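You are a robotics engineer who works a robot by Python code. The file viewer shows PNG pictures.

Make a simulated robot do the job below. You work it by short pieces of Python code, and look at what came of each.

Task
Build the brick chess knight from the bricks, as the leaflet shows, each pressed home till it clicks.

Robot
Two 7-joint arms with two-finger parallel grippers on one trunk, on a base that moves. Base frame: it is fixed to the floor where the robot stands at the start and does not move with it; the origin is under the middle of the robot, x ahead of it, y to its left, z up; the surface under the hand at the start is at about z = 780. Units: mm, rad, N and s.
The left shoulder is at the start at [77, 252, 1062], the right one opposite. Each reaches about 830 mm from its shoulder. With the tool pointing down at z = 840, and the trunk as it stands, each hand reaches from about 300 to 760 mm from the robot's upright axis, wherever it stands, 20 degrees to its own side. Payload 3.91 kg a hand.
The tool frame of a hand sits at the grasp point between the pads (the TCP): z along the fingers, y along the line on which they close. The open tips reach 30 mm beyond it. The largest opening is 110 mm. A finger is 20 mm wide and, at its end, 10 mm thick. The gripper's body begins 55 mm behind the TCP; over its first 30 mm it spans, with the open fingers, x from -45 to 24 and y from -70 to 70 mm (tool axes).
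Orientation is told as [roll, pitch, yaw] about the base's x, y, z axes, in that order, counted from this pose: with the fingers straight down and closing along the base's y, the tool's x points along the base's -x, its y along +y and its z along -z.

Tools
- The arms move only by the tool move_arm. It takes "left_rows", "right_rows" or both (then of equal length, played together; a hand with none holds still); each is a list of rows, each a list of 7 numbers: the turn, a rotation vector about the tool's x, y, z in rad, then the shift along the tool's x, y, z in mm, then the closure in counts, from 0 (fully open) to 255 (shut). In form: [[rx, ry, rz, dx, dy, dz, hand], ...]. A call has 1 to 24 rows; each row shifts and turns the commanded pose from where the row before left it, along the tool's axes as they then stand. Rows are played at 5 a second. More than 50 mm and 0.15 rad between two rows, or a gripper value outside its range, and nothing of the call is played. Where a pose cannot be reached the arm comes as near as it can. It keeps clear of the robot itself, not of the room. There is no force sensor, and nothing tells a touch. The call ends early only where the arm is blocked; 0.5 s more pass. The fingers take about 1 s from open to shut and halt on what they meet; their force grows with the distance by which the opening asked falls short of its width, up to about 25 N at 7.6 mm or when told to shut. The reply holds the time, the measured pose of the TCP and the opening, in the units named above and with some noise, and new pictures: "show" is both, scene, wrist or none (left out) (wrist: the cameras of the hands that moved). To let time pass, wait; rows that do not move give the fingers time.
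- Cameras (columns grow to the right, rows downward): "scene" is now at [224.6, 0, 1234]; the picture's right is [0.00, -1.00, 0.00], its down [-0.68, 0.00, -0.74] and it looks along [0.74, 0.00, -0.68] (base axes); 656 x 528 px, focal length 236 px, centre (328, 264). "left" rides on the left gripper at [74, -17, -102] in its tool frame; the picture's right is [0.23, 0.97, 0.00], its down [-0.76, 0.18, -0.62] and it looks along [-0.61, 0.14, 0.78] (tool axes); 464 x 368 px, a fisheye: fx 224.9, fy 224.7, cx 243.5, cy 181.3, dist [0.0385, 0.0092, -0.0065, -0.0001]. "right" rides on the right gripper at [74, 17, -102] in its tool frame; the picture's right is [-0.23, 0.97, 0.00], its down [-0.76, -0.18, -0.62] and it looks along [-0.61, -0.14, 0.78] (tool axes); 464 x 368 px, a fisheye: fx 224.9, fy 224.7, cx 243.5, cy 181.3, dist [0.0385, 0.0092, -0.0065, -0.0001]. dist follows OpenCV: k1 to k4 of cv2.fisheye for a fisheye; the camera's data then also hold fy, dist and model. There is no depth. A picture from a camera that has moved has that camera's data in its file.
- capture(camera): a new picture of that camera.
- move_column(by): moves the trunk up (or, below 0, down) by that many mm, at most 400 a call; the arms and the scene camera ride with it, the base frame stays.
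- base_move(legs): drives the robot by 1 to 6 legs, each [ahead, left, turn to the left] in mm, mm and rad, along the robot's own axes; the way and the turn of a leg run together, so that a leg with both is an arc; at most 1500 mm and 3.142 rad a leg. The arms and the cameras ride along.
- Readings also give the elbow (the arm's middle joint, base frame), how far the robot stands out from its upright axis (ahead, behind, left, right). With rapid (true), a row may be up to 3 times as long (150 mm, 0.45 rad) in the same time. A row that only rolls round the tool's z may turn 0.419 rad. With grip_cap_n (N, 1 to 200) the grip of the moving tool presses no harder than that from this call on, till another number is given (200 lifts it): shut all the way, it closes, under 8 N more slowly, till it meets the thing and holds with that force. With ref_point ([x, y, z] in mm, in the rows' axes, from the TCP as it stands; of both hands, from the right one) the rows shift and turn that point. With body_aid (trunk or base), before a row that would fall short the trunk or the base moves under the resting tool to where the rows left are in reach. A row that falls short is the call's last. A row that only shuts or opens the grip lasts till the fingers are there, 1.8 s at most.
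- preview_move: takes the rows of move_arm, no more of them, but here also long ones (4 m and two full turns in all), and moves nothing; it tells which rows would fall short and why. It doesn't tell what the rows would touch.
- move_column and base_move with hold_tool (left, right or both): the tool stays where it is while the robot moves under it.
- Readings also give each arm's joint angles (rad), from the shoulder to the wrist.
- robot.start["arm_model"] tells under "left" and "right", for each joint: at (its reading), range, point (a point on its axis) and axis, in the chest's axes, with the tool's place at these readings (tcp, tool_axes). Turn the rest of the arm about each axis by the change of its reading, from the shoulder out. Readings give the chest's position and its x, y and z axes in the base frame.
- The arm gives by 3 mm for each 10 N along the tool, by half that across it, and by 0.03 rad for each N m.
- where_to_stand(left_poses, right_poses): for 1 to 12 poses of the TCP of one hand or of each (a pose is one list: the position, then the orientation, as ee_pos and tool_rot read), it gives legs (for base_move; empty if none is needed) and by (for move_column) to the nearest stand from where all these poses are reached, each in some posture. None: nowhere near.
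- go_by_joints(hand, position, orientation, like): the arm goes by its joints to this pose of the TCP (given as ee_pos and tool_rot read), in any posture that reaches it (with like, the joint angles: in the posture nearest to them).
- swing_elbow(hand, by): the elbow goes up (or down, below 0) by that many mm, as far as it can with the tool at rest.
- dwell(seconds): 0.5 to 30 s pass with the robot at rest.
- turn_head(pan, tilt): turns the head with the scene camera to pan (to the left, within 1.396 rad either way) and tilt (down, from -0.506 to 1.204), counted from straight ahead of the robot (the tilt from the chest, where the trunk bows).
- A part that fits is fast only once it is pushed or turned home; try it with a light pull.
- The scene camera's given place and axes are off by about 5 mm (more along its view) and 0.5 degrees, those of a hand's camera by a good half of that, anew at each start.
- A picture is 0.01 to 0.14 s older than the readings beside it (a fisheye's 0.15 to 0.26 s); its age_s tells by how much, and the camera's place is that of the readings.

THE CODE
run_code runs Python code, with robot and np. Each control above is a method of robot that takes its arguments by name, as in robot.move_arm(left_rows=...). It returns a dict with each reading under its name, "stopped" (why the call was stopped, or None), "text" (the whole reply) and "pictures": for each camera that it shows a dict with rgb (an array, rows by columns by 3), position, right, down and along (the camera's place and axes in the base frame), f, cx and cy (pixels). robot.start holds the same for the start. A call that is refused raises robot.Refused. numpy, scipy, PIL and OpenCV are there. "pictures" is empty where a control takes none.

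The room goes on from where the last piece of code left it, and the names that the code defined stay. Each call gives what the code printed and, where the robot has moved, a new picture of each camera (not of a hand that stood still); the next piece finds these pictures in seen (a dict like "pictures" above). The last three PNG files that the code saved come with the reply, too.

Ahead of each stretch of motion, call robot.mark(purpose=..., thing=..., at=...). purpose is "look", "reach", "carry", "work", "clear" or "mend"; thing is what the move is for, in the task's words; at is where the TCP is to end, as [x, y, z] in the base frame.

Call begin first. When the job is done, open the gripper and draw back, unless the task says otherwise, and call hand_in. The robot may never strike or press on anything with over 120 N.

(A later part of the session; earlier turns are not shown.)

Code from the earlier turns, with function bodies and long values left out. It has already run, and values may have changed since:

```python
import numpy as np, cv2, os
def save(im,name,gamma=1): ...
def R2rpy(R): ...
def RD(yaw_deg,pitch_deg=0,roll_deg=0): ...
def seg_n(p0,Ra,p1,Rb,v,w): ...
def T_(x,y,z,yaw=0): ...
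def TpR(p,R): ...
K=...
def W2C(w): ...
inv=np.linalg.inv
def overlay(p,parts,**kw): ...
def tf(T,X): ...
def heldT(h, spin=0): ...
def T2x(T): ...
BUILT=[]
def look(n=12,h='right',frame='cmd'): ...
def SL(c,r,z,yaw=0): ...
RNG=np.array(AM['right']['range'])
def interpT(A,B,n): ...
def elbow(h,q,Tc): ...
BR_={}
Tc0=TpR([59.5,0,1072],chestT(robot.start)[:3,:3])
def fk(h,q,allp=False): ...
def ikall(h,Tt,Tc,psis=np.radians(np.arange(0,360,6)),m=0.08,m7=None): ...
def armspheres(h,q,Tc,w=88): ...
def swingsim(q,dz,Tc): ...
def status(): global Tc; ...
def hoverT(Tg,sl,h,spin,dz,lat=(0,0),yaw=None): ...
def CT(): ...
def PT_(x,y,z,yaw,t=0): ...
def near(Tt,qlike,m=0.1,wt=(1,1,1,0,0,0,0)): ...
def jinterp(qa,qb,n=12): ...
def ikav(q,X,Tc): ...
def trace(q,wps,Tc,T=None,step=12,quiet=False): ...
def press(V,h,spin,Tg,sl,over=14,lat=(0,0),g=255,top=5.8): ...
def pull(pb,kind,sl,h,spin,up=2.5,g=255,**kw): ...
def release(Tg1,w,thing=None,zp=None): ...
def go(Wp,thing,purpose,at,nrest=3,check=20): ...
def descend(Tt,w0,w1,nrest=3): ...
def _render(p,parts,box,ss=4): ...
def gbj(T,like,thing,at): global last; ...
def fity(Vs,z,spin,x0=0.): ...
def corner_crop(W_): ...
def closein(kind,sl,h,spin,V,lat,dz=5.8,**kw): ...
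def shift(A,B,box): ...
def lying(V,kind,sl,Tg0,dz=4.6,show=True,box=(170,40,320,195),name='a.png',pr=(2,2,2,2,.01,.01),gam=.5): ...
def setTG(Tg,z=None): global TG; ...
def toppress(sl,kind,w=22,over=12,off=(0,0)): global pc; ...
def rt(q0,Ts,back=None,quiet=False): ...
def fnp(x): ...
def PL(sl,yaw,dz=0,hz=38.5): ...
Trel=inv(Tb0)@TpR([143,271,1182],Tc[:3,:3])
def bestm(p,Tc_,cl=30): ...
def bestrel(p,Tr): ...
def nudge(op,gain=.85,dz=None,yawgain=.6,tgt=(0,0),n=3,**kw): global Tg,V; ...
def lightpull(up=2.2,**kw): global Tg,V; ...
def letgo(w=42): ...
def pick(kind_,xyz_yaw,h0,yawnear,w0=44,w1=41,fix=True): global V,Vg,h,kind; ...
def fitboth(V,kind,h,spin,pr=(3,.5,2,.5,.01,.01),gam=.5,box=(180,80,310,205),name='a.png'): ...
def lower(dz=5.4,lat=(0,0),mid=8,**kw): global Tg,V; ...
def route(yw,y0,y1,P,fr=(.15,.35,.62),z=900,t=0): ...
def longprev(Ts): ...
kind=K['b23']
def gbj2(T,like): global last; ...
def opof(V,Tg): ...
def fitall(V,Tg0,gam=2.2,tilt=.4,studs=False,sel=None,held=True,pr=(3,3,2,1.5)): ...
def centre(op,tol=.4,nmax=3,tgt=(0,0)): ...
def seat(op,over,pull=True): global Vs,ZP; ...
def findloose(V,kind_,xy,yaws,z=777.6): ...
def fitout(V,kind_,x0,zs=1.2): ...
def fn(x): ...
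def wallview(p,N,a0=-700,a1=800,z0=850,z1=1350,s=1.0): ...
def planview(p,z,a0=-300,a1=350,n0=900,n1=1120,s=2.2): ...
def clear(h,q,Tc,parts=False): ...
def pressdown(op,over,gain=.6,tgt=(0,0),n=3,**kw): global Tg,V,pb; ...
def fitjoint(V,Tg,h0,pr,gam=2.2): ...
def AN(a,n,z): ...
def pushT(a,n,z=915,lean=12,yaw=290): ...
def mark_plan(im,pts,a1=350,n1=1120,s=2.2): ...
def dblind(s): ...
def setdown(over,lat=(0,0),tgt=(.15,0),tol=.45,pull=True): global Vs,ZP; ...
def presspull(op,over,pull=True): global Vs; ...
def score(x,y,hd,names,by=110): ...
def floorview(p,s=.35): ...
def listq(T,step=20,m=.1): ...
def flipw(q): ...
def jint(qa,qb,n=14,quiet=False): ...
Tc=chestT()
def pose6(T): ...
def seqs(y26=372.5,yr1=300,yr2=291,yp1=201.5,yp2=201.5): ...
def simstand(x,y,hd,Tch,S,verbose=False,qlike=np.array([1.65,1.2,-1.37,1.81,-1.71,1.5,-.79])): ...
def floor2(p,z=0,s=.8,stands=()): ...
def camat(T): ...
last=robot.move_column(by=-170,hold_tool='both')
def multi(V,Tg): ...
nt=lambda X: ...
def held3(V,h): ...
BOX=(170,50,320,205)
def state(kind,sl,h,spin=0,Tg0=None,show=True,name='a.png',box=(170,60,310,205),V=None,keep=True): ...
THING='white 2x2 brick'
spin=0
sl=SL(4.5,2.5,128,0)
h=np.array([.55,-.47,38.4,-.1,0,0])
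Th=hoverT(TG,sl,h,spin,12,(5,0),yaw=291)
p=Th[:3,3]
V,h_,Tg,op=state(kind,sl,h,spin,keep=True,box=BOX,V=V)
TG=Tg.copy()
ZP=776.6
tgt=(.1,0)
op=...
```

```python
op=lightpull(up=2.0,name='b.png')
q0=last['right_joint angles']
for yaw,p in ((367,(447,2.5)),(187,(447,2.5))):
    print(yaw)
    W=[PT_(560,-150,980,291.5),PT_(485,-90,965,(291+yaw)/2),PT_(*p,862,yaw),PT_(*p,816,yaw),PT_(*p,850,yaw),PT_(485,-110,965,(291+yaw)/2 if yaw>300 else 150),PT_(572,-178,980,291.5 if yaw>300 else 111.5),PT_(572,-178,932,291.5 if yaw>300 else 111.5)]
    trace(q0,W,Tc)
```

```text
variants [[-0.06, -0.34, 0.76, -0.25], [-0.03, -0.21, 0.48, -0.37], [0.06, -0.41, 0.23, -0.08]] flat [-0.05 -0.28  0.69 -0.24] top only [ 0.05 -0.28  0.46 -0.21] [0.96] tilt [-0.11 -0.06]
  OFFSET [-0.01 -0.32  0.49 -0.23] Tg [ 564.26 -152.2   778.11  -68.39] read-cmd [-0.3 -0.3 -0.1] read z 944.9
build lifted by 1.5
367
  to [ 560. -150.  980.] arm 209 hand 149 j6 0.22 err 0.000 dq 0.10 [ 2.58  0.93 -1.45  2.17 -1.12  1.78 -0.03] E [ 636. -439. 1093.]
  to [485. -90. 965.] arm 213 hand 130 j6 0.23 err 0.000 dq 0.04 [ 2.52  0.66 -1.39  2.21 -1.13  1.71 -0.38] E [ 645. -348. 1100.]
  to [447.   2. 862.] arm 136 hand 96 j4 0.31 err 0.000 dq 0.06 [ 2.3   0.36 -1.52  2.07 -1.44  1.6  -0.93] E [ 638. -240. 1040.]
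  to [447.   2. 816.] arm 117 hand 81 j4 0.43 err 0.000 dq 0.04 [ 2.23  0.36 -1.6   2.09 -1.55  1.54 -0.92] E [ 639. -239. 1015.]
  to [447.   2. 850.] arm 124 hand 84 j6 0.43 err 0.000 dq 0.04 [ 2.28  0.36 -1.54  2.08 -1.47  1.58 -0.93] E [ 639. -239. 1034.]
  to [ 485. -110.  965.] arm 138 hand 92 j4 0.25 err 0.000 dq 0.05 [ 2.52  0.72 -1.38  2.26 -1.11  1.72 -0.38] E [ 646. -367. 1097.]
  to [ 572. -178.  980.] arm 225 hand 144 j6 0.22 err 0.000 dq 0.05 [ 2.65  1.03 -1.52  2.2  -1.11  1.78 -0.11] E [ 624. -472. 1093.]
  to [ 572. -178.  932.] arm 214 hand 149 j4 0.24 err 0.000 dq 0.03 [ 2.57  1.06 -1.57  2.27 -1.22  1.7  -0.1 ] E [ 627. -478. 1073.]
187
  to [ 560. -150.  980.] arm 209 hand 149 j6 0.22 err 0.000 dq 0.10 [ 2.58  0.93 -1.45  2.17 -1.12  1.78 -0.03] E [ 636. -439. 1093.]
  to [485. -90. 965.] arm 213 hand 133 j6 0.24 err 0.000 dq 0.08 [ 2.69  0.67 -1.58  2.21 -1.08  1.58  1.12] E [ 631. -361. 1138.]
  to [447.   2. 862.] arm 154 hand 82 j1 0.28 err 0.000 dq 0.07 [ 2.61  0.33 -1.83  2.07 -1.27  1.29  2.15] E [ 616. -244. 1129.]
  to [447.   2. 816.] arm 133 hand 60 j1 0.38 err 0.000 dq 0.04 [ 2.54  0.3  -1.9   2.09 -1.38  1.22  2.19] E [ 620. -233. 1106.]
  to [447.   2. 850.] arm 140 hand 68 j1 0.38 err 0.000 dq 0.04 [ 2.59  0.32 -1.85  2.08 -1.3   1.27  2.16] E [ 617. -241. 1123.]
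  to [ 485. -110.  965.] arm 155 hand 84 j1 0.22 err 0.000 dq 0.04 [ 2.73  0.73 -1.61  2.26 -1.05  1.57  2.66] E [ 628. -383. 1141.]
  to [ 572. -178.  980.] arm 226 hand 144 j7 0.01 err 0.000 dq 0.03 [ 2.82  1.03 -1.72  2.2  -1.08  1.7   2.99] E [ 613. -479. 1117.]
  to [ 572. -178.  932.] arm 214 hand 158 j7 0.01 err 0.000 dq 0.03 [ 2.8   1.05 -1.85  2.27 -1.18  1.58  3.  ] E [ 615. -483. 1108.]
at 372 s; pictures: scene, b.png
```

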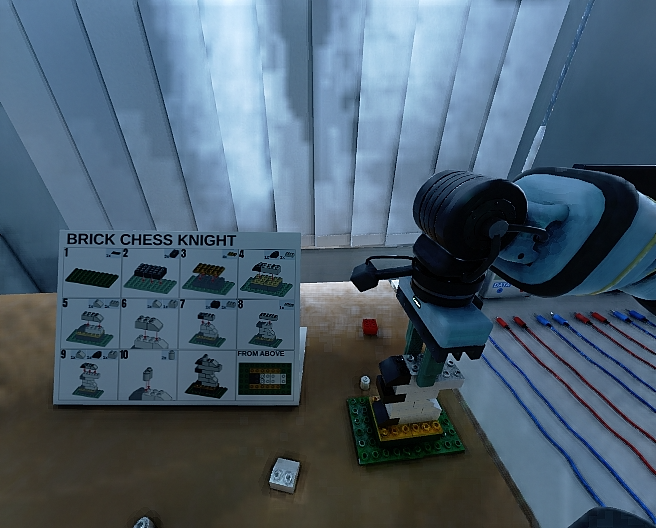

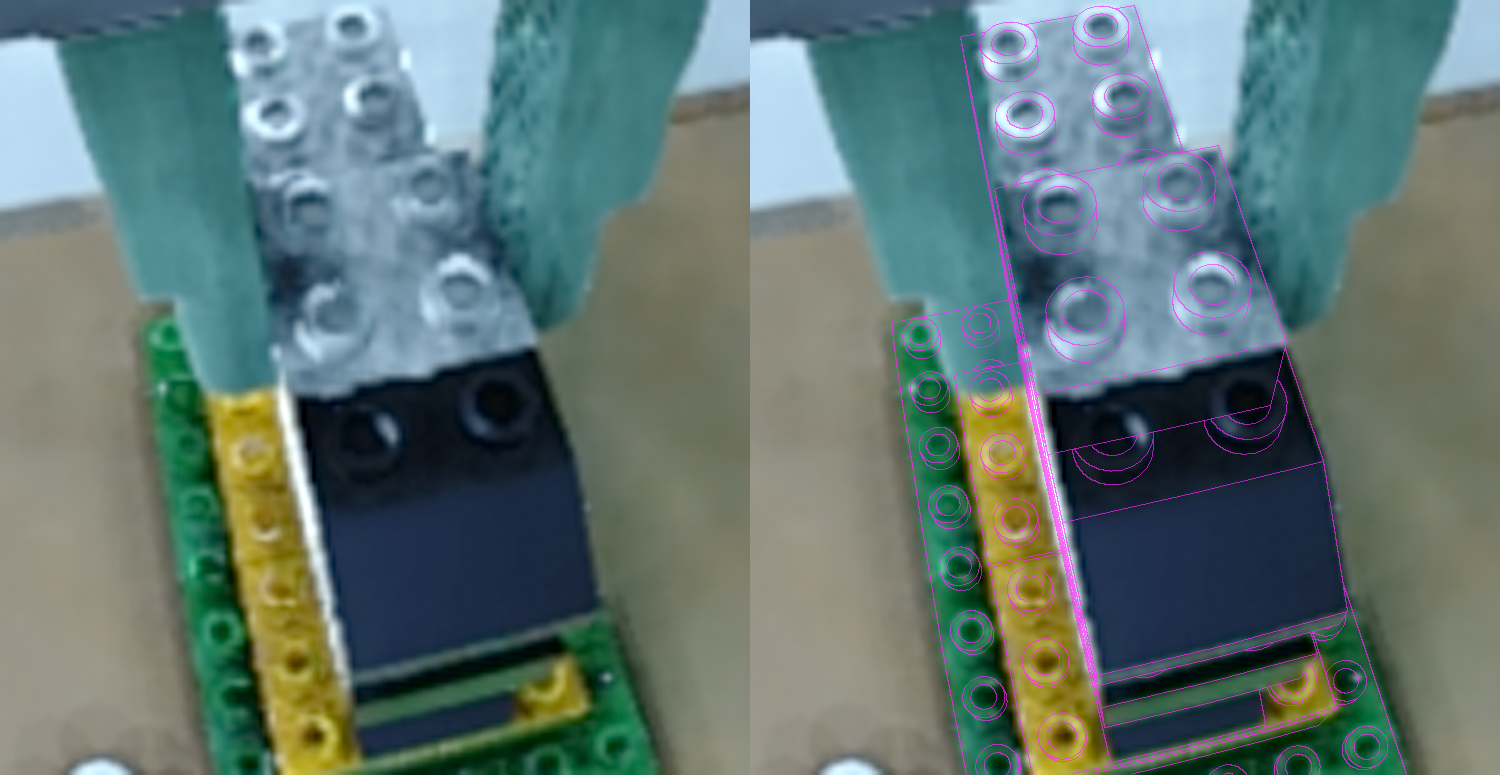

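```python
BUILT.append(('w22a',kind,sl.copy()));TG=T_(564.1,-152.2,776.6,-68.35)
TOWER=np.array([[-48,-16,0],[64,16,152.]])
def dtower(s):
    P_=tf(inv(TG),s[:,:3]);return np.linalg.norm(P_-np.clip(P_,TOWER[0],TOWER[1]),axis=1)-s[:,3]
def towtrace(q,W,Tc_,step=15):
    q=np.array(q,float);T=Tc_@fk('right',q)
    for B in W:
        n=max(2,int(seg_n(T[:3,3],T[:3,:3],B[:3,3],B[:3,:3],step,0.06)));ca=ch=cl=1e9;mj=9;er=0
        for X in interpT(T,B,n):
            q,e=ikav(q,X,Tc_);s=armspheres('right',q,Tc_,w=48);d=dtower(s);ca=min(ca,d[:16].min());ch=min(ch,d[16:23].min());cl=min(cl,clear('right',q,Tc_));mm=np.minimum(q-RNG[:,0],RNG[:,1]-q);er=max(er,e)
            if mm.min()<mj:mj=mm.min();jj=int(mm.argmin())+1
        T=B;print('  to',B[:3,3].round(),'tower arm %.0f hand %.0f leaf %.0f'%(ca,ch,cl),'j%d %.2f err %.3f'%(jj,mj,er),q.round(2),'E',elbow('right',q,Tc_).round())
    return q
M0=np.array([.2,.17,.29,.14,.32,.19,.34])
q0=np.array(last['right_joint angles']);print(q0,last['right_elbow'])
W1=[PT_(560,-150,980,291.5),PT_(485,-90,965,329),PT_(447,2.5,862,367),PT_(447,2.5,816,367),PT_(485,-110,965,329),PT_(572,-178,980,291.5),PT_(572,-178,932,291.5),PT_(572,-178,980,291.5)]
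W2=[PT_(640,-110,970,240),PT_(617,-87,862,201.5),PT_(617,-87,818,201.5),PT_(617,-87,990,201.5),PT_(560,-145,990,201.5),PT_(560,-145,955,201.5),PT_(560,-145,1000,201.5)]
W3=[PT_(440,-40,980,225),PT_(362,141,862,250),PT_(362,141,818,250),PT_(440,-40,980,225),PT_(560,-145,1005,201.5),PT_(560,-145,955,201.5)]
print('as is');towtrace(q0,W1+W2+W3,Tc)
Bn=T_(110.5,-198.4,0,35.07)
for nm,Tch in (('+60',Tc0),('+170',Trel)):
    q=q0.copy();X=PT_(560,-150,980,291.5);q,e=ikav(q,CT(),Tc)
    for X_ in interpT(CT(),X,4): q,e=ikav(q,X_,Tc)
    for c in interpT(Tc,Bn@Tch,12): q,e=ikav(q,X,c)
    print(nm,q.round(2));towtrace(q,W1+W2+W3,Bn@Tch)
```

```text
2.2  -1.13  1.82 -0.09] E [ 629. -468. 1081.]
  to [ 572. -178.  932.] tower arm 119 hand 36 leaf 149 j6 0.21 err 0.000 [ 2.49  1.06 -1.48  2.27 -1.23  1.74 -0.09] E [ 631. -475. 1061.]
  to [ 572. -178.  980.] tower arm 131 hand 52 leaf 155 j6 0.19 err 0.000 [ 2.57  1.03 -1.43  2.2  -1.13  1.82 -0.09] E [ 629. -468. 1081.]
  to [ 640. -110.  970.] tower arm 146 hand 77 leaf 73 j6 0.19 err 0.000 [ 2.57  0.85 -1.57  1.88 -1.25  1.76  0.62] E [ 642. -411. 1093.]
  to [617. -87. 862.] tower arm 66 hand 6 leaf 47 j6 0.27 err 0.000 [ 2.43  0.82 -1.72  2.   -1.41  1.53  1.41] E [ 652. -394. 1060.]
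  to [617. -87. 818.] tower arm 32 hand 5 leaf 36 j4 0.50 err 0.000 [ 2.36  0.82 -1.77  2.01 -1.5   1.46  1.42] E [ 655. -392. 1041.]
  to [617. -87. 990.] tower arm 44 hand 5 leaf 39 j6 0.26 err 0.000 [ 2.63  0.77 -1.6   1.86 -1.18  1.75  1.36] E [ 638. -388. 1115.]
  to [ 560. -145.  990.] tower arm 157 hand 94 leaf 99 j6 0.26 err 0.000 [ 2.69  0.91 -1.56  2.15 -1.08  1.74  1.51] E [ 629. -439. 1114.]
  to [ 560. -145.  955.] tower arm 139 hand 59 leaf 144 j6 0.30 err 0.000 [ 2.64  0.94 -1.59  2.2  -1.16  1.68  1.53] E [ 633. -441. 1099.]
  to [ 560. -145. 1000.] tower arm 151 hand 74 leaf 149 j6 0.25 err 0.000 [ 2.71  0.91 -1.55  2.13 -1.06  1.76  1.51] E [ 628. -438. 1118.]
  to [440. -40. 980.] tower arm 134 hand 95 leaf 138 j1 0.26 err 0.000 [ 2.66  0.45 -1.5   2.1  -1.06  1.59  1.5 ] E [ 620. -290. 1148.]
  to [362. 141. 862.] tower arm 74 hand 104 leaf 116 j2 0.27 err 0.000 [ 2.43 -0.14 -1.65  1.56 -1.34  1.46  1.07] E [ 542. -109. 1078.]
  to [362. 141. 818.] tower arm 55 hand 222 leaf 104 j2 0.26 err 0.000 [ 2.36 -0.14 -1.72  1.57 -1.4   1.4   1.08] E [ 543. -104. 1055.]
  to [440. -40. 980.] tower arm 60 hand 100 leaf 104 j2 0.29 err 0.000 [ 2.67  0.45 -1.5   2.1  -1.06  1.59  1.49] E [ 620. -290. 1149.]
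  to [ 560. -145. 1005.] tower arm 138 hand 97 leaf 139 j6 0.24 err 0.000 [ 2.72  0.9  -1.55  2.12 -1.05  1.77  1.51] E [ 627. -437. 1121.]
  to [ 560. -145.  955.] tower arm 140 hand 59 leaf 144 j6 0.27 err 0.000 [ 2.64  0.94 -1.6   2.2  -1.16  1.68  1.53] E [ 633. -442. 1100.]
+60 [ 2.37  0.94 -1.46  2.22 -1.28  1.72 -0.03]
  to [ 560. -150.  980.] tower arm 162 hand 84 leaf 157 j6 0.29 err 0.000 [ 2.37  0.94 -1.46  2.22 -1.28  1.72 -0.03] E [ 637. -444. 1116.]
  to [485. -90. 965.] tower arm 145 hand 75 leaf 130 j4 0.26 err 0.000 [ 2.32  0.66 -1.44  2.25 -1.3   1.67 -0.38] E [ 647. -350. 1117.]
  to [447.   2. 862.] tower arm 63 hand 46 leaf 96 j4 0.28 err 0.000 [ 2.13  0.35 -1.59  2.04 -1.59  1.55 -0.96] E [ 631. -245. 1058.]
  to [447.   2. 816.] tower arm 27 hand 58 leaf 81 j4 0.47 err 0.000 [ 2.05  0.34 -1.66  2.03 -1.69  1.5  -0.96] E [ 630. -245. 1032.]
  to [ 485. -110.  965.] tower arm 35 hand 32 leaf 81 j4 0.21 err 0.000 [ 2.32  0.72 -1.42  2.31 -1.29  1.68 -0.38] E [ 648. -369. 1115.]
  to [ 572. -178.  980.] tower arm 147 hand 73 leaf 144 j4 0.21 err 0.000 [ 2.36  1.04 -1.44  2.25 -1.28  1.74 -0.09] E [ 628. -475. 1108.]
  to [ 572. -178.  932.] tower arm 127 hand 36 leaf 149 j4 0.22 err 0.000 [ 2.27  1.06 -1.51  2.29 -1.4   1.66 -0.09] E [ 629. -480. 1089.]
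  to [ 572. -178.  980.] tower arm 140 hand 52 leaf 155 j4 0.23 err 0.000 [ 2.36  1.04 -1.44  2.25 -1.28  1.75 -0.09] E [ 628. -475. 1108.]
  to [ 640. -110.  970.] tower arm 154 hand 77 leaf 73 j6 0.27 err 0.000 [ 2.35  0.86 -1.55  1.91 -1.37  1.7   0.63] E [ 643. -415. 1114.]
  to [617. -87. 862.] tower arm 70 hand 6 leaf 47 j6 0.33 err 0.000 [ 2.19  0.8  -1.67  1.97 -1.56  1.5   1.4 ] E [ 650. -393. 1073.]
  to [617. -87. 818.] tower arm 35 hand 5 leaf 36 j6 0.54 err 0.000 [ 2.12  0.79 -1.72  1.95 -1.64  1.43  1.4 ] E [ 651. -390. 1054.]
  to [617. -87. 990.] tower arm 47 hand 5 leaf 39 j6 0.30 err 0.000 [ 2.4   0.78 -1.55  1.9  -1.32  1.71  1.38] E [ 643. -391. 1130.]
  to [ 560. -145.  990.] tower arm 169 hand 94 leaf 99 j6 0.30 err 0.000 [ 2.44  0.92 -1.51  2.2  -1.24  1.7   1.54] E [ 635. -440. 1130.]
  to [ 560. -145.  955.] tower arm 144 hand 59 leaf 144 j4 0.28 err 0.000 [ 2.37  0.94 -1.56  2.24 -1.33  1.65  1.55] E [ 637. -442. 1115.]
  to [ 560. -145. 1000.] tower arm 157 hand 74 leaf 149 j6 0.29 err 0.000 [ 2.45  0.92 -1.5   2.18 -1.22  1.72  1.54] E [ 634. -439. 1134.]
  to [440. -40. 980.] tower arm 150 hand 95 leaf 138 j6 0.30 err 0.000 [ 2.42  0.44 -1.49  2.14 -1.25  1.6   1.54] E [ 630. -283. 1151.]
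  to [362. 141. 862.] tower arm 84 hand 104 leaf 116 j2 0.26 err 0.000 [ 2.2  -0.15 -1.66  1.53 -1.5   1.47  1.06] E [ 539. -111. 1080.]
  to [362. 141. 818.] tower arm 60 hand 222 leaf 104 j2 0.25 err 0.000 [ 2.13 -0.15 -1.73  1.52 -1.56  1.41  1.06] E [ 537. -109. 1057.]
  to [440. -40. 980.] tower arm 66 hand 100 leaf 104 j2 0.28 err 0.000 [ 2.42  0.44 -1.49  2.14 -1.24  1.6   1.54] E [ 630. -283. 1152.]
  to [ 560. -145. 1005.] tower arm 155 hand 97 leaf 139 j6 0.28 err 0.000 [ 2.47  0.92 -1.5   2.18 -1.21  1.72  1.53] E [ 634. -439. 1137.]
  to [ 560. -145.  955.] tower arm 144 hand 59 leaf 144 j4 0.28 err 0.000 [ 2.38  0.94 -1.56  2.24 -1.33  1.64  1.54] E [ 637. -442. 1115.]
+170 [ 2.05  0.93 -1.68  2.19 -1.56  1.51 -0.08]
  to [ 560. -150.  980.] tower arm 184 hand 84 leaf 157 j4 0.32 err 0.000 [ 2.05  0.93 -1.68  2.19 -1.56  1.51 -0.08] E [ 621. -452. 1190.]
  to [485. -90. 965.] tower arm 172 hand 75 leaf 130 j4 0.30 err 0.000 [ 2.02  0.66 -1.68  2.21 -1.59  1.48 -0.44] E [ 630. -361. 1184.]
  to [447.   2. 862.] tower arm 92 hand 46 leaf 96 j4 0.33 err 0.000 [ 1.85  0.32 -1.81  1.89 -1.77  1.34 -1.04] E [ 604. -252. 1128.]
  to [447.   2. 816.] tower arm 55 hand 58 leaf 81 j4 0.64 err 0.000 [ 1.77  0.3  -1.87  1.82 -1.85  1.28 -1.06] E [ 597. -249. 1102.]
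  to [ 485. -110.  965.] tower arm 62 hand 32 leaf 81 j4 0.25 err 0.000 [ 2.01  0.72 -1.68  2.27 -1.6   1.48 -0.44] E [ 630. -381. 1183.]
  to [ 572. -178.  980.] tower arm 174 hand 73 leaf 144 j4 0.24 err 0.000 [ 2.05  1.03 -1.68  2.22 -1.56  1.51 -0.15] E [ 612. -484. 1188.]
  to [ 572. -178.  932.] tower arm 137 hand 36 leaf 149 j4 0.29 err 0.000 [ 1.96  1.02 -1.74  2.21 -1.68  1.43 -0.14] E [ 613. -480. 1168.]
  to [ 572. -178.  980.] tower arm 153 hand 52 leaf 155 j4 0.29 err 0.000 [ 2.05  1.03 -1.68  2.22 -1.56  1.51 -0.15] E [ 612. -484. 1188.]
  to [ 640. -110.  970.] tower arm 177 hand 77 leaf 73 j4 0.32 err 0.000 [ 2.02  0.83 -1.68  1.85 -1.56  1.49  0.58] E [ 627. -417. 1185.]
  to [617. -87. 862.] tower arm 80 hand 6 leaf 47 j6 0.53 err 0.000 [ 1.84  0.72 -1.76  1.79 -1.73  1.32  1.33] E [ 628. -385. 1133.]
  to [617. -87. 818.] tower arm 42 hand 5 leaf 36 j6 0.72 err 0.000 [ 1.76  0.7  -1.79  1.73 -1.79  1.25  1.32] E [ 624. -378. 1112.]
  to [617. -87. 990.] tower arm 55 hand 5 leaf 39 j6 0.48 err 0.000 [ 2.04  0.76 -1.65  1.86 -1.53  1.53  1.33] E [ 629. -395. 1191.]
  to [ 560. -145.  990.] tower arm 191 hand 94 leaf 99 j4 0.33 err 0.000 [ 2.05  0.92 -1.65  2.18 -1.54  1.53  1.5 ] E [ 622. -447. 1192.]
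  to [ 560. -145.  955.] tower arm 160 hand 59 leaf 144 j4 0.33 err 0.000 [ 1.99  0.92 -1.69  2.18 -1.62  1.47  1.5 ] E [ 623. -446. 1176.]
  to [ 560. -145. 1000.] tower arm 175 hand 74 leaf 149 j4 0.33 err 0.000 [ 2.07  0.92 -1.64  2.18 -1.51  1.55  1.49] E [ 622. -447. 1196.]
  to [440. -40. 980.] tower arm 186 hand 95 leaf 138 j4 0.32 err 0.000 [ 2.03  0.45 -1.64  2.13 -1.55  1.5   1.5 ] E [ 619. -291. 1190.]
  to [362. 141. 862.] tower arm 122 hand 104 leaf 116 j2 0.23 err 0.000 [ 1.81 -0.17 -1.77  1.37 -1.69  1.37  0.95] E [ 508. -123. 1117.]
  to [362. 141. 818.] tower arm 100 hand 222 leaf 104 j2 0.22 err 0.000 [ 1.74 -0.19 -1.83  1.3  -1.74  1.31  0.93] E [ 499. -122. 1093.]
  to [440. -40. 980.] tower arm 104 hand 100 leaf 104 j2 0.26 err 0.000 [ 2.03  0.45 -1.64  2.13 -1.55  1.5   1.5 ] E [ 619. -291. 1191.]
  to [ 560. -145. 1005.] tower arm 188 hand 97 leaf 139 j4 0.32 err 0.000 [ 2.09  0.92 -1.64  2.18 -1.5   1.55  1.49] E [ 621. -448. 1199.]
  to [ 560. -145.  955.] tower arm 160 hand 59 leaf 144 j4 0.33 err 0.000 [ 2.    0.92 -1.7   2.18 -1.62  1.47  1.5 ] E [ 623. -446. 1177.]
at 372 s; pictures: none, as the robot has not moved
```

```python
q1=towtrace(q0,W1[:4],Tc)
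X=PT_(555,-148,980,291.5);qq=towtrace(q0,[X],Tc)
for j1 in (2.7,2.8):
    qs=ikall('right',X,Tc,psis=np.radians(np.arange(0,360,1)),m=.05);qs=[q for q in qs if q[2]<0 and q[4]<0 and q[0]>2]
    q=min(qs,key=lambda q:abs(q[0]-j1));print(j1,q.round(2),elbow('right',q,Tc).round());towtrace(q,W1[1:],Tc)
```

```text
  to [ 560. -150.  980.] tower arm 133 hand 67 leaf 149 j6 0.18 err 0.000 [ 2.51  0.93 -1.37  2.17 -1.14  1.82 -0.01] E [ 640. -435. 1081.]
  to [485. -90. 965.] tower arm 117 hand 75 leaf 130 j6 0.19 err 0.000 [ 2.46  0.65 -1.33  2.21 -1.15  1.76 -0.36] E [ 649. -342. 1086.]
  to [447.   2. 862.] tower arm 33 hand 46 leaf 96 j6 0.26 err 0.000 [ 2.24  0.35 -1.47  2.07 -1.47  1.65 -0.92] E [ 639. -238. 1024.]
  to [447.   2. 816.] tower arm 11 hand 58 leaf 81 j6 0.37 err 0.000 [ 2.17  0.36 -1.54  2.09 -1.58  1.6  -0.92] E [ 640. -239.  998.]
  to [ 555. -148.  980.] tower arm 132 hand 67 leaf 150 j6 0.19 err 0.000 [ 2.52  0.92 -1.37  2.18 -1.13  1.82  0.01] E [ 640. -431. 1082.]
2.7 [ 2.71  0.93 -1.59  2.18 -1.09  1.71 -0.05] [ 627. -443. 1114.]
  to [485. -90. 965.] tower arm 144 hand 75 leaf 130 j1 0.27 err 0.000 [ 2.63  0.67 -1.51  2.21 -1.1   1.63 -0.42] E [ 637. -357. 1124.]
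  to [447.   2. 862.] tower arm 68 hand 46 leaf 96 j4 0.31 err 0.000 [ 2.39  0.36 -1.61  2.07 -1.39  1.5  -0.94] E [ 635. -242. 1067.]
  to [447.   2. 816.] tower arm 31 hand 58 leaf 81 j4 0.43 err 0.000 [ 2.32  0.35 -1.69  2.09 -1.5   1.45 -0.93] E [ 637. -238. 1042.]
  to [ 485. -110.  965.] tower arm 39 hand 32 leaf 81 j4 0.25 err 0.000 [ 2.63  0.73 -1.5   2.26 -1.08  1.64 -0.42] E [ 638. -376. 1121.]
  to [ 572. -178.  980.] tower arm 149 hand 73 leaf 144 j4 0.25 err 0.000 [ 2.7   1.03 -1.58  2.2  -1.1   1.76 -0.12] E [ 621. -475. 1100.]
  to [ 572. -178.  932.] tower arm 125 hand 36 leaf 149 j4 0.24 err 0.000 [ 2.62  1.06 -1.63  2.27 -1.21  1.67 -0.11] E [ 625. -479. 1081.]
  to [ 572. -178.  980.] tower arm 137 hand 52 leaf 155 j6 0.25 err 0.000 [ 2.7   1.03 -1.58  2.2  -1.1   1.76 -0.12] E [ 621. -475. 1100.]
2.8 [ 2.81  0.92 -1.71  2.18 -1.06  1.65 -0.08] [ 620. -447. 1131.]
  to [485. -90. 965.] tower arm 152 hand 75 leaf 130 j1 0.20 err 0.000 [ 2.69  0.67 -1.58  2.21 -1.08  1.58 -0.45] E [ 632. -361. 1137.]
  to [447.   2. 862.] tower arm 73 hand 46 leaf 96 j1 0.30 err 0.000 [ 2.44  0.35 -1.66  2.07 -1.37  1.45 -0.95] E [ 632. -243. 1082.]
  to [447.   2. 816.] tower arm 37 hand 58 leaf 81 j4 0.43 err 0.000 [ 2.37  0.34 -1.74  2.09 -1.47  1.39 -0.93] E [ 635. -237. 1057.]
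  to [ 485. -110.  965.] tower arm 45 hand 32 leaf 81 j4 0.25 err 0.000 [ 2.69  0.73 -1.56  2.26 -1.06  1.59 -0.45] E [ 632. -381. 1134.]
  to [ 572. -178.  980.] tower arm 156 hand 73 leaf 144 j1 0.20 err 0.000 [ 2.77  1.03 -1.66  2.2  -1.09  1.72 -0.14] E [ 616. -478. 1110.]
  to [ 572. -178.  932.] tower arm 128 hand 36 leaf 149 j1 0.22 err 0.000 [ 2.69  1.06 -1.72  2.27 -1.2   1.64 -0.12] E [ 621. -481. 1091.]
  to [ 572. -178.  980.] tower arm 140 hand 52 leaf 155 j1 0.20 err 0.000 [ 2.77  1.03 -1.66  2.2  -1.09  1.72 -0.14] E [ 616. -478. 1110.]
at 372 s; pictures: none, as the robot has not moved
```

```python
pn,Rn=letgo()
THING='white 2x2 slope'
Wp=[(TpR(pn+[0,0,15],Rn),W2C(44),20),(TpR(pn+[-4,2,35],Rn),W2C(46),30),(PT_(480,-75,966,329),W2C(48),44),(PT_(452,-6,892,362),W2C(48),40),(PT_(450,2.5,868,367),W2C(48),30)]
towtrace(last['right_joint angles'],[w[0] for w in Wp],Tc)
ok=go(Wp,THING,'reach',[450,2.5,816],check=35)
if ok:
    print('tower',dtower(armspheres('right',last['right_joint angles'],Tc,w=48)).round(),last['right_elbow'])
```

```text
to [ 565. -153.  958.] tower arm 124 hand 55 leaf 143 j6 0.19 err 0.000 [ 2.44  0.95 -1.35  2.21 -1.2   1.81 -0.02] E [ 642. -439. 1063.]
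  to [ 561. -151.  978.] tower arm 138 hand 72 leaf 151 j6 0.19 err 0.000 [ 2.51  0.93 -1.37  2.18 -1.14  1.82 -0.01] E [ 640. -436. 1080.]
  to [480. -75. 966.] tower arm 111 hand 76 leaf 125 j6 0.19 err 0.000 [ 2.46  0.6  -1.33  2.17 -1.16  1.76 -0.35] E [ 648. -325. 1088.]
  to [452.  -6. 892.] tower arm 50 hand 57 leaf 106 j6 0.26 err 0.000 [ 2.29  0.38 -1.42  2.08 -1.4   1.69 -0.85] E [ 640. -247. 1042.]
  to [450.   2. 868.] tower arm 36 hand 57 leaf 97 j6 0.33 err 0.000 [ 2.25  0.36 -1.46  2.07 -1.46  1.66 -0.93] E [ 639. -240. 1027.]
sim worst clear 97 margin 0.19 err 0.000 dq 0.06 q6min 1.66 [ 2.25  0.36 -1.46  2.07 -1.46  1.66 -0.93]
right t 375.3 pos [449.5   2.6 868.4] err [-0.5  0.1  0.4] rpy [0.2 0.  7.2] rerr [0.17 0.02 0.22] w 47.7 q [2.225, 0.358, -1.433, 2.073, -1.471, 1.682, -0.93]
clear arm 134 hand 98 chest [166.4, -153.8, 1017.2] Lelbow along 244 fk-read [-0.5  0.6  0.9]
tower [224. 172. 123.  78.  44.  31.  36.  43.  52.  51.  48.  48.  50.  55.  66. 137. 124. 108.  58.  97. 139. 179. 183. 102. 103. 103. 157. 157. 157.] [640.7, -239.0, 1020.5]
at 375 s; pictures: scene, right
```

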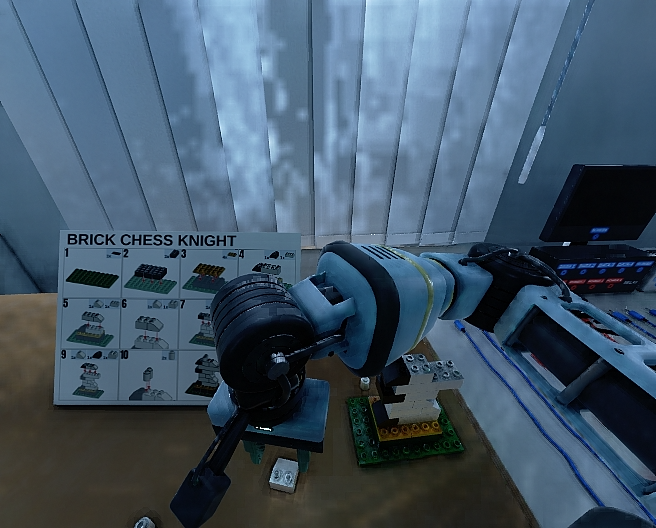

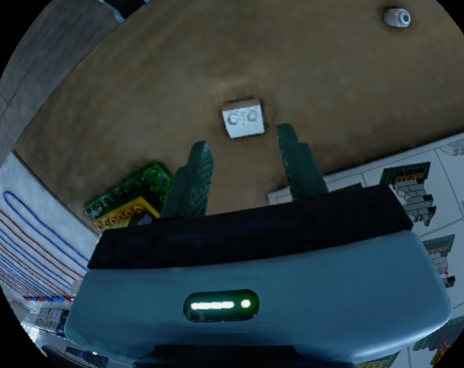

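```python
qs_=swingsim(last['right_joint angles'],85,Tc);print(qs_.round(2));towtrace(qs_,[PT_(450,2.5,815,367)],Tc)
robot.mark(purpose='reach',thing=THING,at=[450.,2.5,816.])
last=robot.swing_elbow(hand='right',by=85);print(last['stopped'],last['right_ee_pos'],last['right_elbow'],last['right_joint angles'],np.degrees(last['right_tool_rot']));status()
V=look(16);d=V['read'][:3,3]-V['cmd'][:3,3];print(d)
zt=777.0-d[2]
x,ov=findloose(V,K['sl'],(453,3),[7,0,14],z=zt)
x=fitout(V,K['sl'],[x[0],x[1],zt,x[2]],zs=.6)
save(overlay(V,[('o',K['sl'],T_(*x))],s=8),'a.png')
xr,ov=findloose(V,K['rd'],(362,141),[0],z=zt);BR_['r1']=xr
```

```text
[ 2.52  0.36 -1.72  2.07 -1.32  1.39 -0.98]
  to [450.   2. 815.] tower arm 43 hand 56 leaf 78 j4 0.43 err 0.000 [ 2.43  0.34 -1.81  2.09 -1.44  1.32 -0.95] E [ 631. -237. 1077.]
None [449.4, 2.3, 868.7] [625.6, -246.2, 1110.4] [2.539, 0.353, -1.74, 2.073, -1.304, 1.375, -0.986] [0.17188734 0.         7.21926822]
clear arm 151 hand 98 chest [166.5, -153.8, 1016.7] Lelbow along 247 fk-read [-0.4  0.8  0.8]
[-0.6 -0.2  0.7]
[(0.95, [455.6, 3.0, 5.1]), (0.95, [455.7, 3.0, 4.8]), (0.95, [455.7, 2.9, 4.8])]
linear outline [455.37   3.02 776.81   4.87] [0.08 0.03 0.2  0.13] [0.97]
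[(0.88, [363.9, 140.8, -4.6])]
at 377 s; pictures: scene, a.png
```

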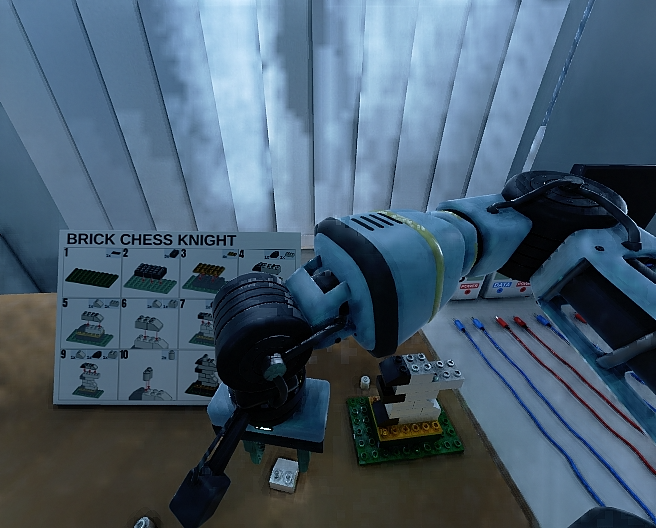

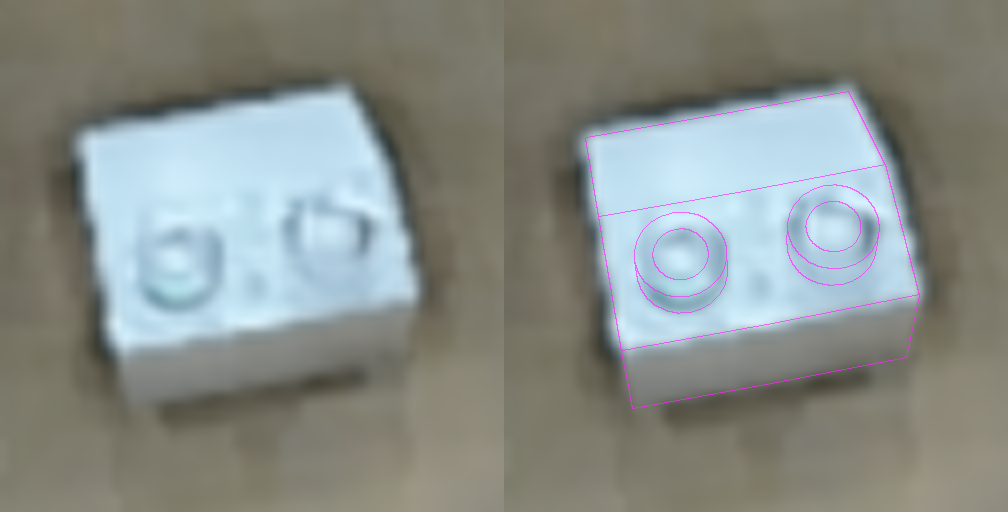

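```python
spin=0;sl=SL(6.5,2.5,128,0)
hh,hb=pick(K['sl'],(455.1,2.9,777.0,4.9),[-3.5,-.35,38.5,0,0,0],365,fix=False)
print('tower',dtower(armspheres('right',last['right_joint angles'],Tc,w=48)).min().round(),last['right_elbow'])
hz=last['right_ee_pos'][2]-777.0;print(hz)
h=held3(V,np.array([hb[0]+(hb[2]-hz)*.6,-.4,hz,0,0,0]));print(h.round(2))
```

```text
right t 377.9 pos [451.2   0.5 816.6] err [-0.4 -2.4  1.1] rpy [0.1 0.1 5.1] rerr [0.1  0.12 0.2 ] w 41.2 q [2.449, 0.342, -1.817, 2.086, -1.433, 1.314, -0.92]
right t 378.9 pos [451.2   0.5 816.7] err [-0.4 -2.4  1.2] rpy [0.1 0.1 5.1] rerr [0.1  0.12 0.2 ] w 30.7 q [2.449, 0.342, -1.817, 2.086, -1.433, 1.314, -0.92]
clear arm 126 hand 76 chest [166.5, -153.8, 1016.7] Lelbow along 247 fk-read [0.2 2.2 0.7]
studs [-1.76  0.06 38.73 -0.3 ] [0.75 0.22 1.36 0.46] [0.53] outline [-1.87 -0.02 37.99 -0.22] [0.22 0.1  0.42 0.2 ] [0.89]
tower 46.0 [632.4, -239.6, 1078.5]
39.700000000000045
0.5 [-3.36 -0.78 39.68  0.17] [0.84]
1.0 [-3.18 -0.23 39.68  0.26] [0.84]
2.2 [-2.88 -0.15 39.69  0.07] [0.89]
studs [-2.32 -0.07 39.7  -0.14] [0.51]
[-2.94 -0.31 39.69  0.09 -0.    0.  ]
at 379 s; pictures: scene, right, a.png
```

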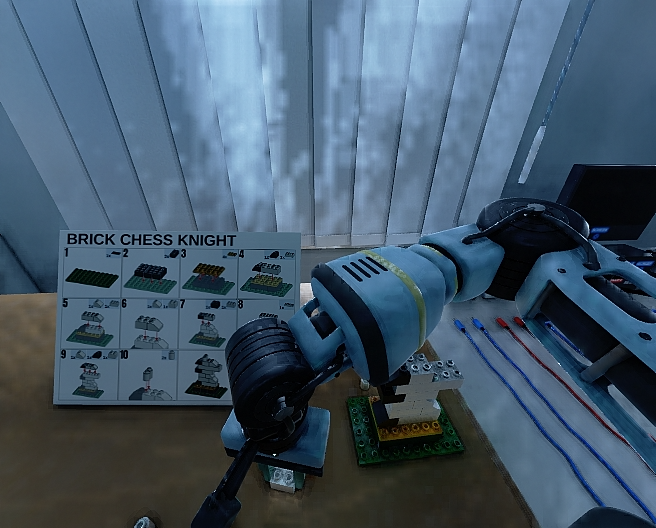

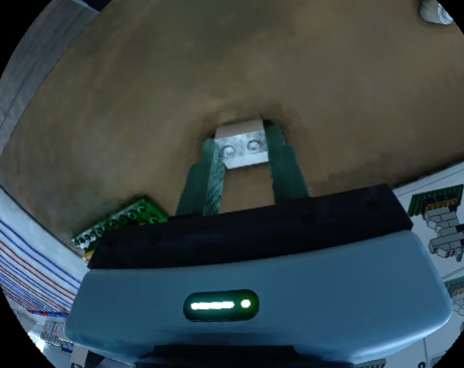

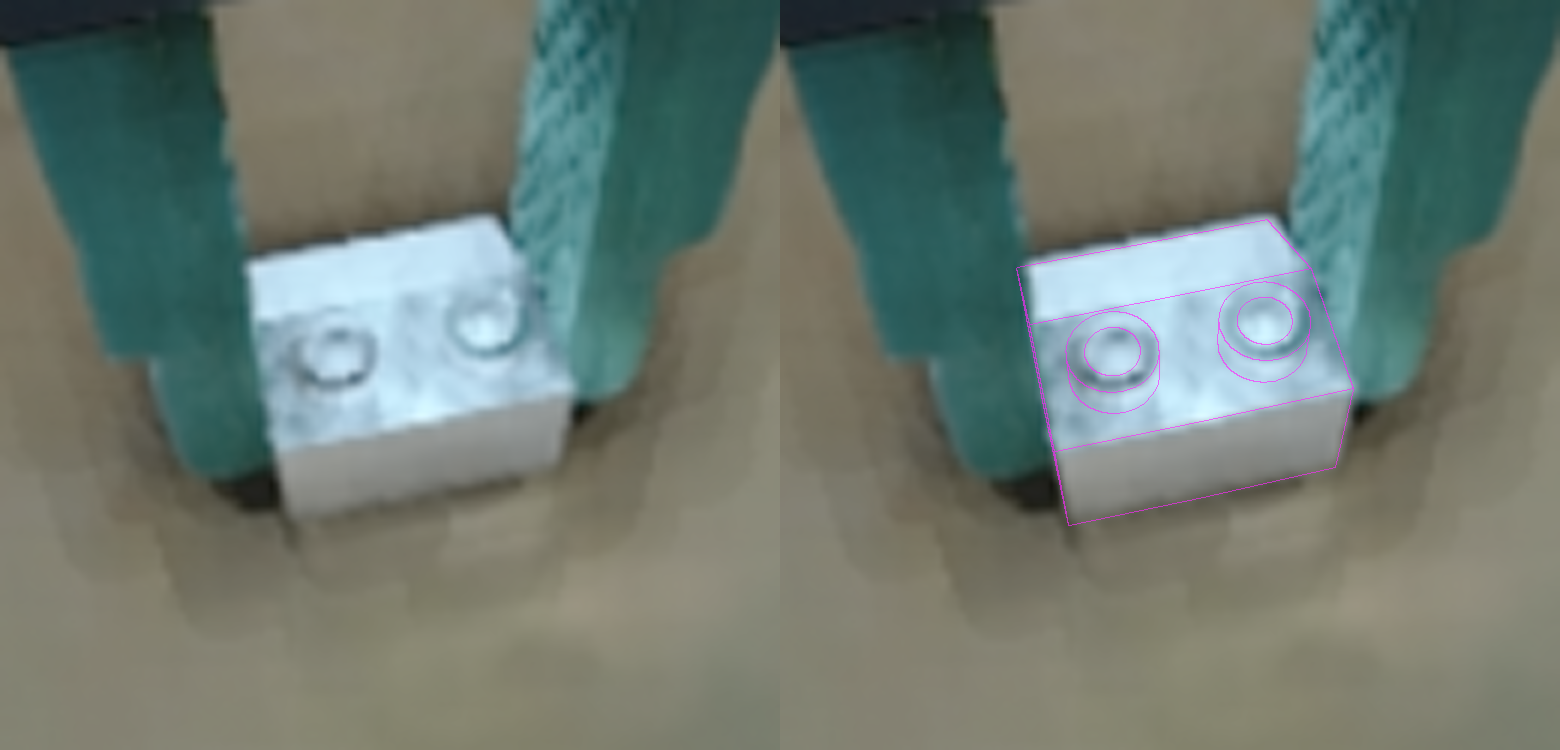

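```python
h=np.array([-2.6,-.22,39.2,0,0,0]);TOP=['w26','ks1','w22a']
Th=TG@T_(5,0,12)@sl@inv(heldT(h,spin));p=Th[:3,3];print(p,np.degrees(R2rpy(Th[:3,:3])))
Wp=[(PT_(450,0,858,364),255,38),(PT_(460,-40,950,343),255,44),(PT_(515,-150,980,308),255,44),(TpR(p+[-10,-2,22],RD(293)),255,36),(TpR(p+[0,0,10],Th[:3,:3]),255,20),(Th,255,10)]
towtrace(last['right_joint angles'],[w[0] for w in Wp],Tc)
ok=go(Wp,THING,'carry',p-[0,0,12],check=35)
V=look(20)
hm=held3(V,h)
V,h_,Tg,op=state(kind,sl,h,spin,keep=True,box=BOX,V=V)
```

```text
[ 576.99587144 -184.09208209  955.8       ] [  0.     0.   -68.35]
  to [450.   0. 858.] tower arm 62 hand 55 leaf 81 j4 0.42 err 0.000 [ 2.52  0.36 -1.75  2.09 -1.33  1.37 -0.92] E [ 627. -247. 1103.]
  to [460. -40. 950.] tower arm 90 hand 53 leaf 96 j1 0.26 err 0.000 [ 2.7   0.49 -1.65  2.12 -1.1   1.48 -0.64] E [ 620. -303. 1154.]
  to [ 515. -150.  980.] tower arm 146 hand 76 leaf 125 j1 0.20 err 0.000 [ 2.77  0.9  -1.6   2.28 -1.03  1.65 -0.22] E [ 623. -437. 1130.]
  to [ 567. -186.  978.] tower arm 164 hand 82 leaf 173 j1 0.19 err 0.000 [ 2.78  1.06 -1.66  2.24 -1.08  1.72 -0.16] E [ 613. -485. 1107.]
  to [ 577. -184.  966.] tower arm 155 hand 70 leaf 164 j1 0.20 err 0.000 [ 2.75  1.07 -1.68  2.23 -1.13  1.71 -0.16] E [ 615. -486. 1101.]
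  to [ 577. -184.  956.] tower arm 147 hand 60 leaf 160 j1 0.22 err 0.000 [ 2.73  1.08 -1.69  2.24 -1.15  1.69 -0.16] E [ 616. -486. 1097.]
sim worst clear 79 margin 0.19 err 0.000 dq 0.05 q6min 1.33 [ 2.73  1.08 -1.69  2.24 -1.15  1.69 -0.16]
right t 382.4 pos [ 577.1 -187.   956.2] err [ 0.1 -2.9  0.4] rpy [  0.1   0.1 -68.3] rerr [ 0.1  -0.09  0.05] w 30.4 q [2.627, 1.084, -1.559, 2.244, -1.161, 1.745, -0.138]
clear arm 228 hand 163 chest [166.7, -154.0, 1015.0] Lelbow along 241 fk-read [-0.7  1.   0.4]
0.5 [-2.54 -0.35 39.2   0.08] [0.56]
1.0 [-2.69 -0.36 39.2   0.07] [0.57]
2.2 [-2.89 -0.45 39.2   0.08] [0.5]
studs [-2.3  -0.27 39.2   0.06] [0.7]
  variants [[6.6, -1.13, 12.16, -0.16], [6.76, -0.98, 12.0, -0.13], [6.9, -0.98, 12.18, -0.15]] flat [ 6.01 -0.67 14.1   0.17] top only [ 6.55 -0.86 13.23 -0.03] [0.91] tilt [-0.23  0.64]
  OFFSET [ 6.75 -1.03 12.11 -0.15] Tg [ 564.32 -150.23  776.49  -68.21] read-cmd [ 0.1 -2.9  0.4] read z 956.2
at 382 s; pictures: scene, right, a.png
```

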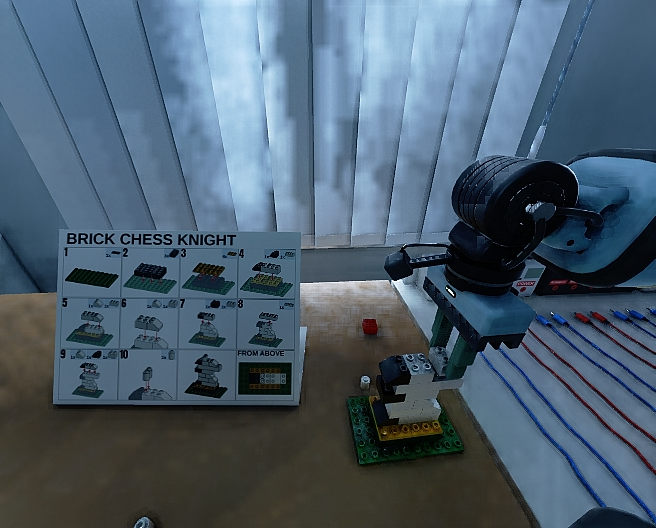

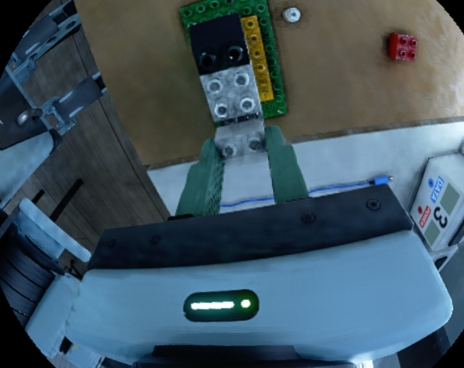

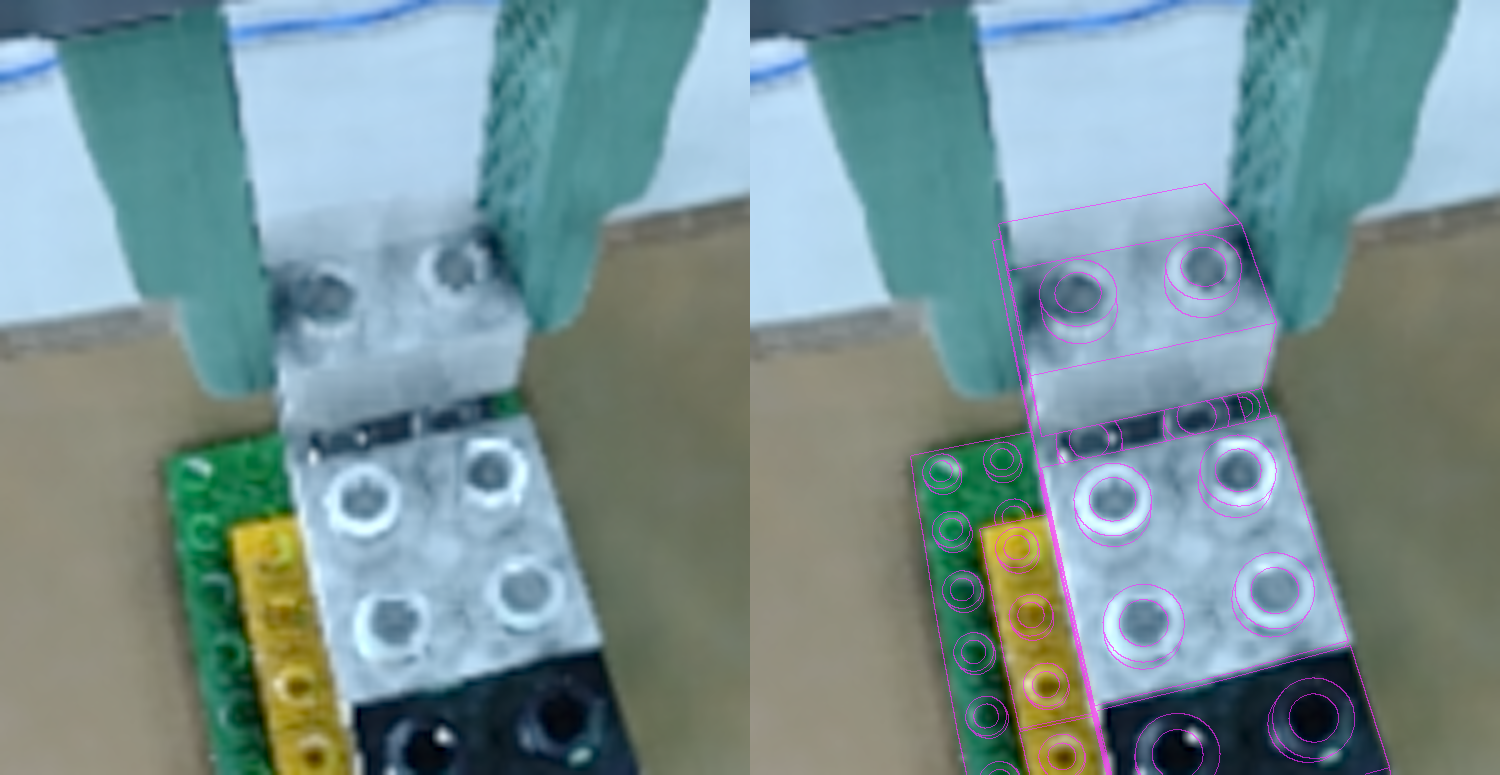

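```python
h=np.array([-2.58,-.34,39.2,.07,0,0]);BOX=(170,20,320,185)
TG=Tg.copy();TG[2,3]=776.3
op=lower(5.6,(0.2,0))
```

```text
right t 383.5 pos [ 574.8 -180.3  950.4] err [-0.8 -2.7  1.3] rpy [  0.1   0.  -68.3] rerr [ 0.04 -0.11 -0.02] w 30.4 q [2.635, 1.065, -1.593, 2.246, -1.173, 1.716, -0.127]
  variants [[-0.61, -0.58, 6.4, 0.07], [-0.64, -0.4, 6.5, 0.1], [-0.28, -0.49, 5.78, 0.16]] flat [-1.13 -0.22  8.21  0.35] top only [-0.53 -0.49  6.64  0.02] [0.94] tilt [-0.22  0.43]
  OFFSET [-0.51 -0.49  6.23  0.11] Tg [ 565.09 -150.68  775.67  -68.31] read-cmd [-0.8 -2.7  1.3] read z 950.4
at 384 s; pictures: scene, right, a.png
```

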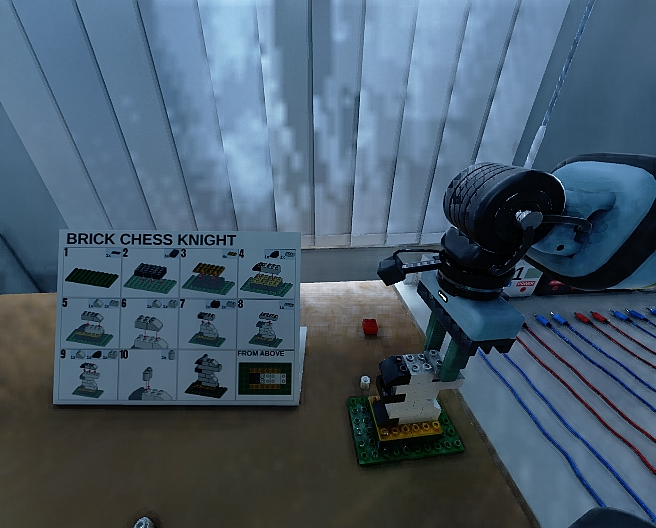

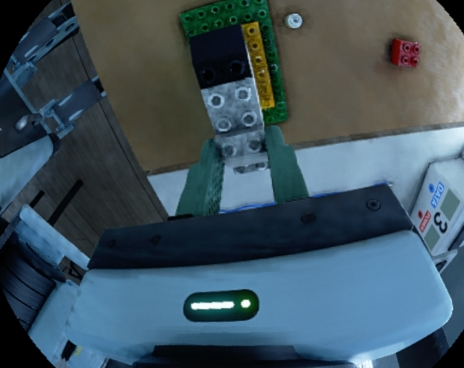

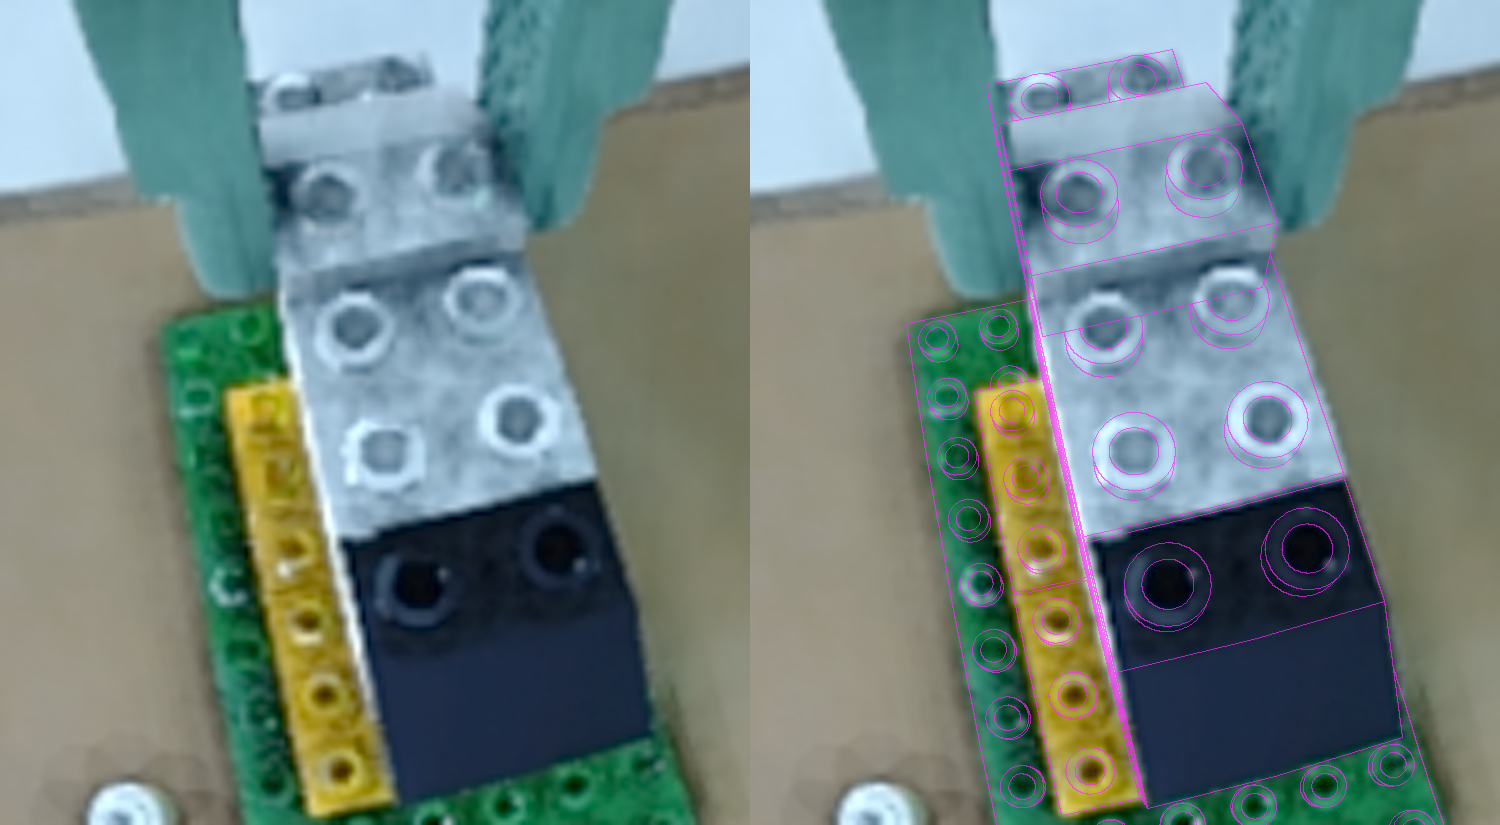

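```python
op=nudge(op,gain=.9,dz=2.8,tgt=(-.25,-.1),yawgain=.4)
```

```text
right t 384.4 pos [ 577.  -177.7  947.5] err [ 1.  -0.   1.8] rpy [  0.2   0.  -68.3] rerr [ 0.06 -0.16  0.02] w 30.4 q [2.628, 1.065, -1.593, 2.248, -1.182, 1.712, -0.127]
  variants [[-0.42, -0.22, 4.2, -0.12], [-0.29, -0.06, 4.11, -0.11], [0.09, -0.2, 3.21, -0.1]] flat [-0.66 -0.05  4.88  0.  ] top only [-0.25 -0.05  4.1  -0.1 ] [0.93] tilt [-0.17  0.33]
  OFFSET [-0.21 -0.16  3.84 -0.11] Tg [ 565.   -150.64  774.63  -68.14] read-cmd [ 1.  -0.   1.8] read z 947.5
at 384 s; pictures: scene, a.png
```

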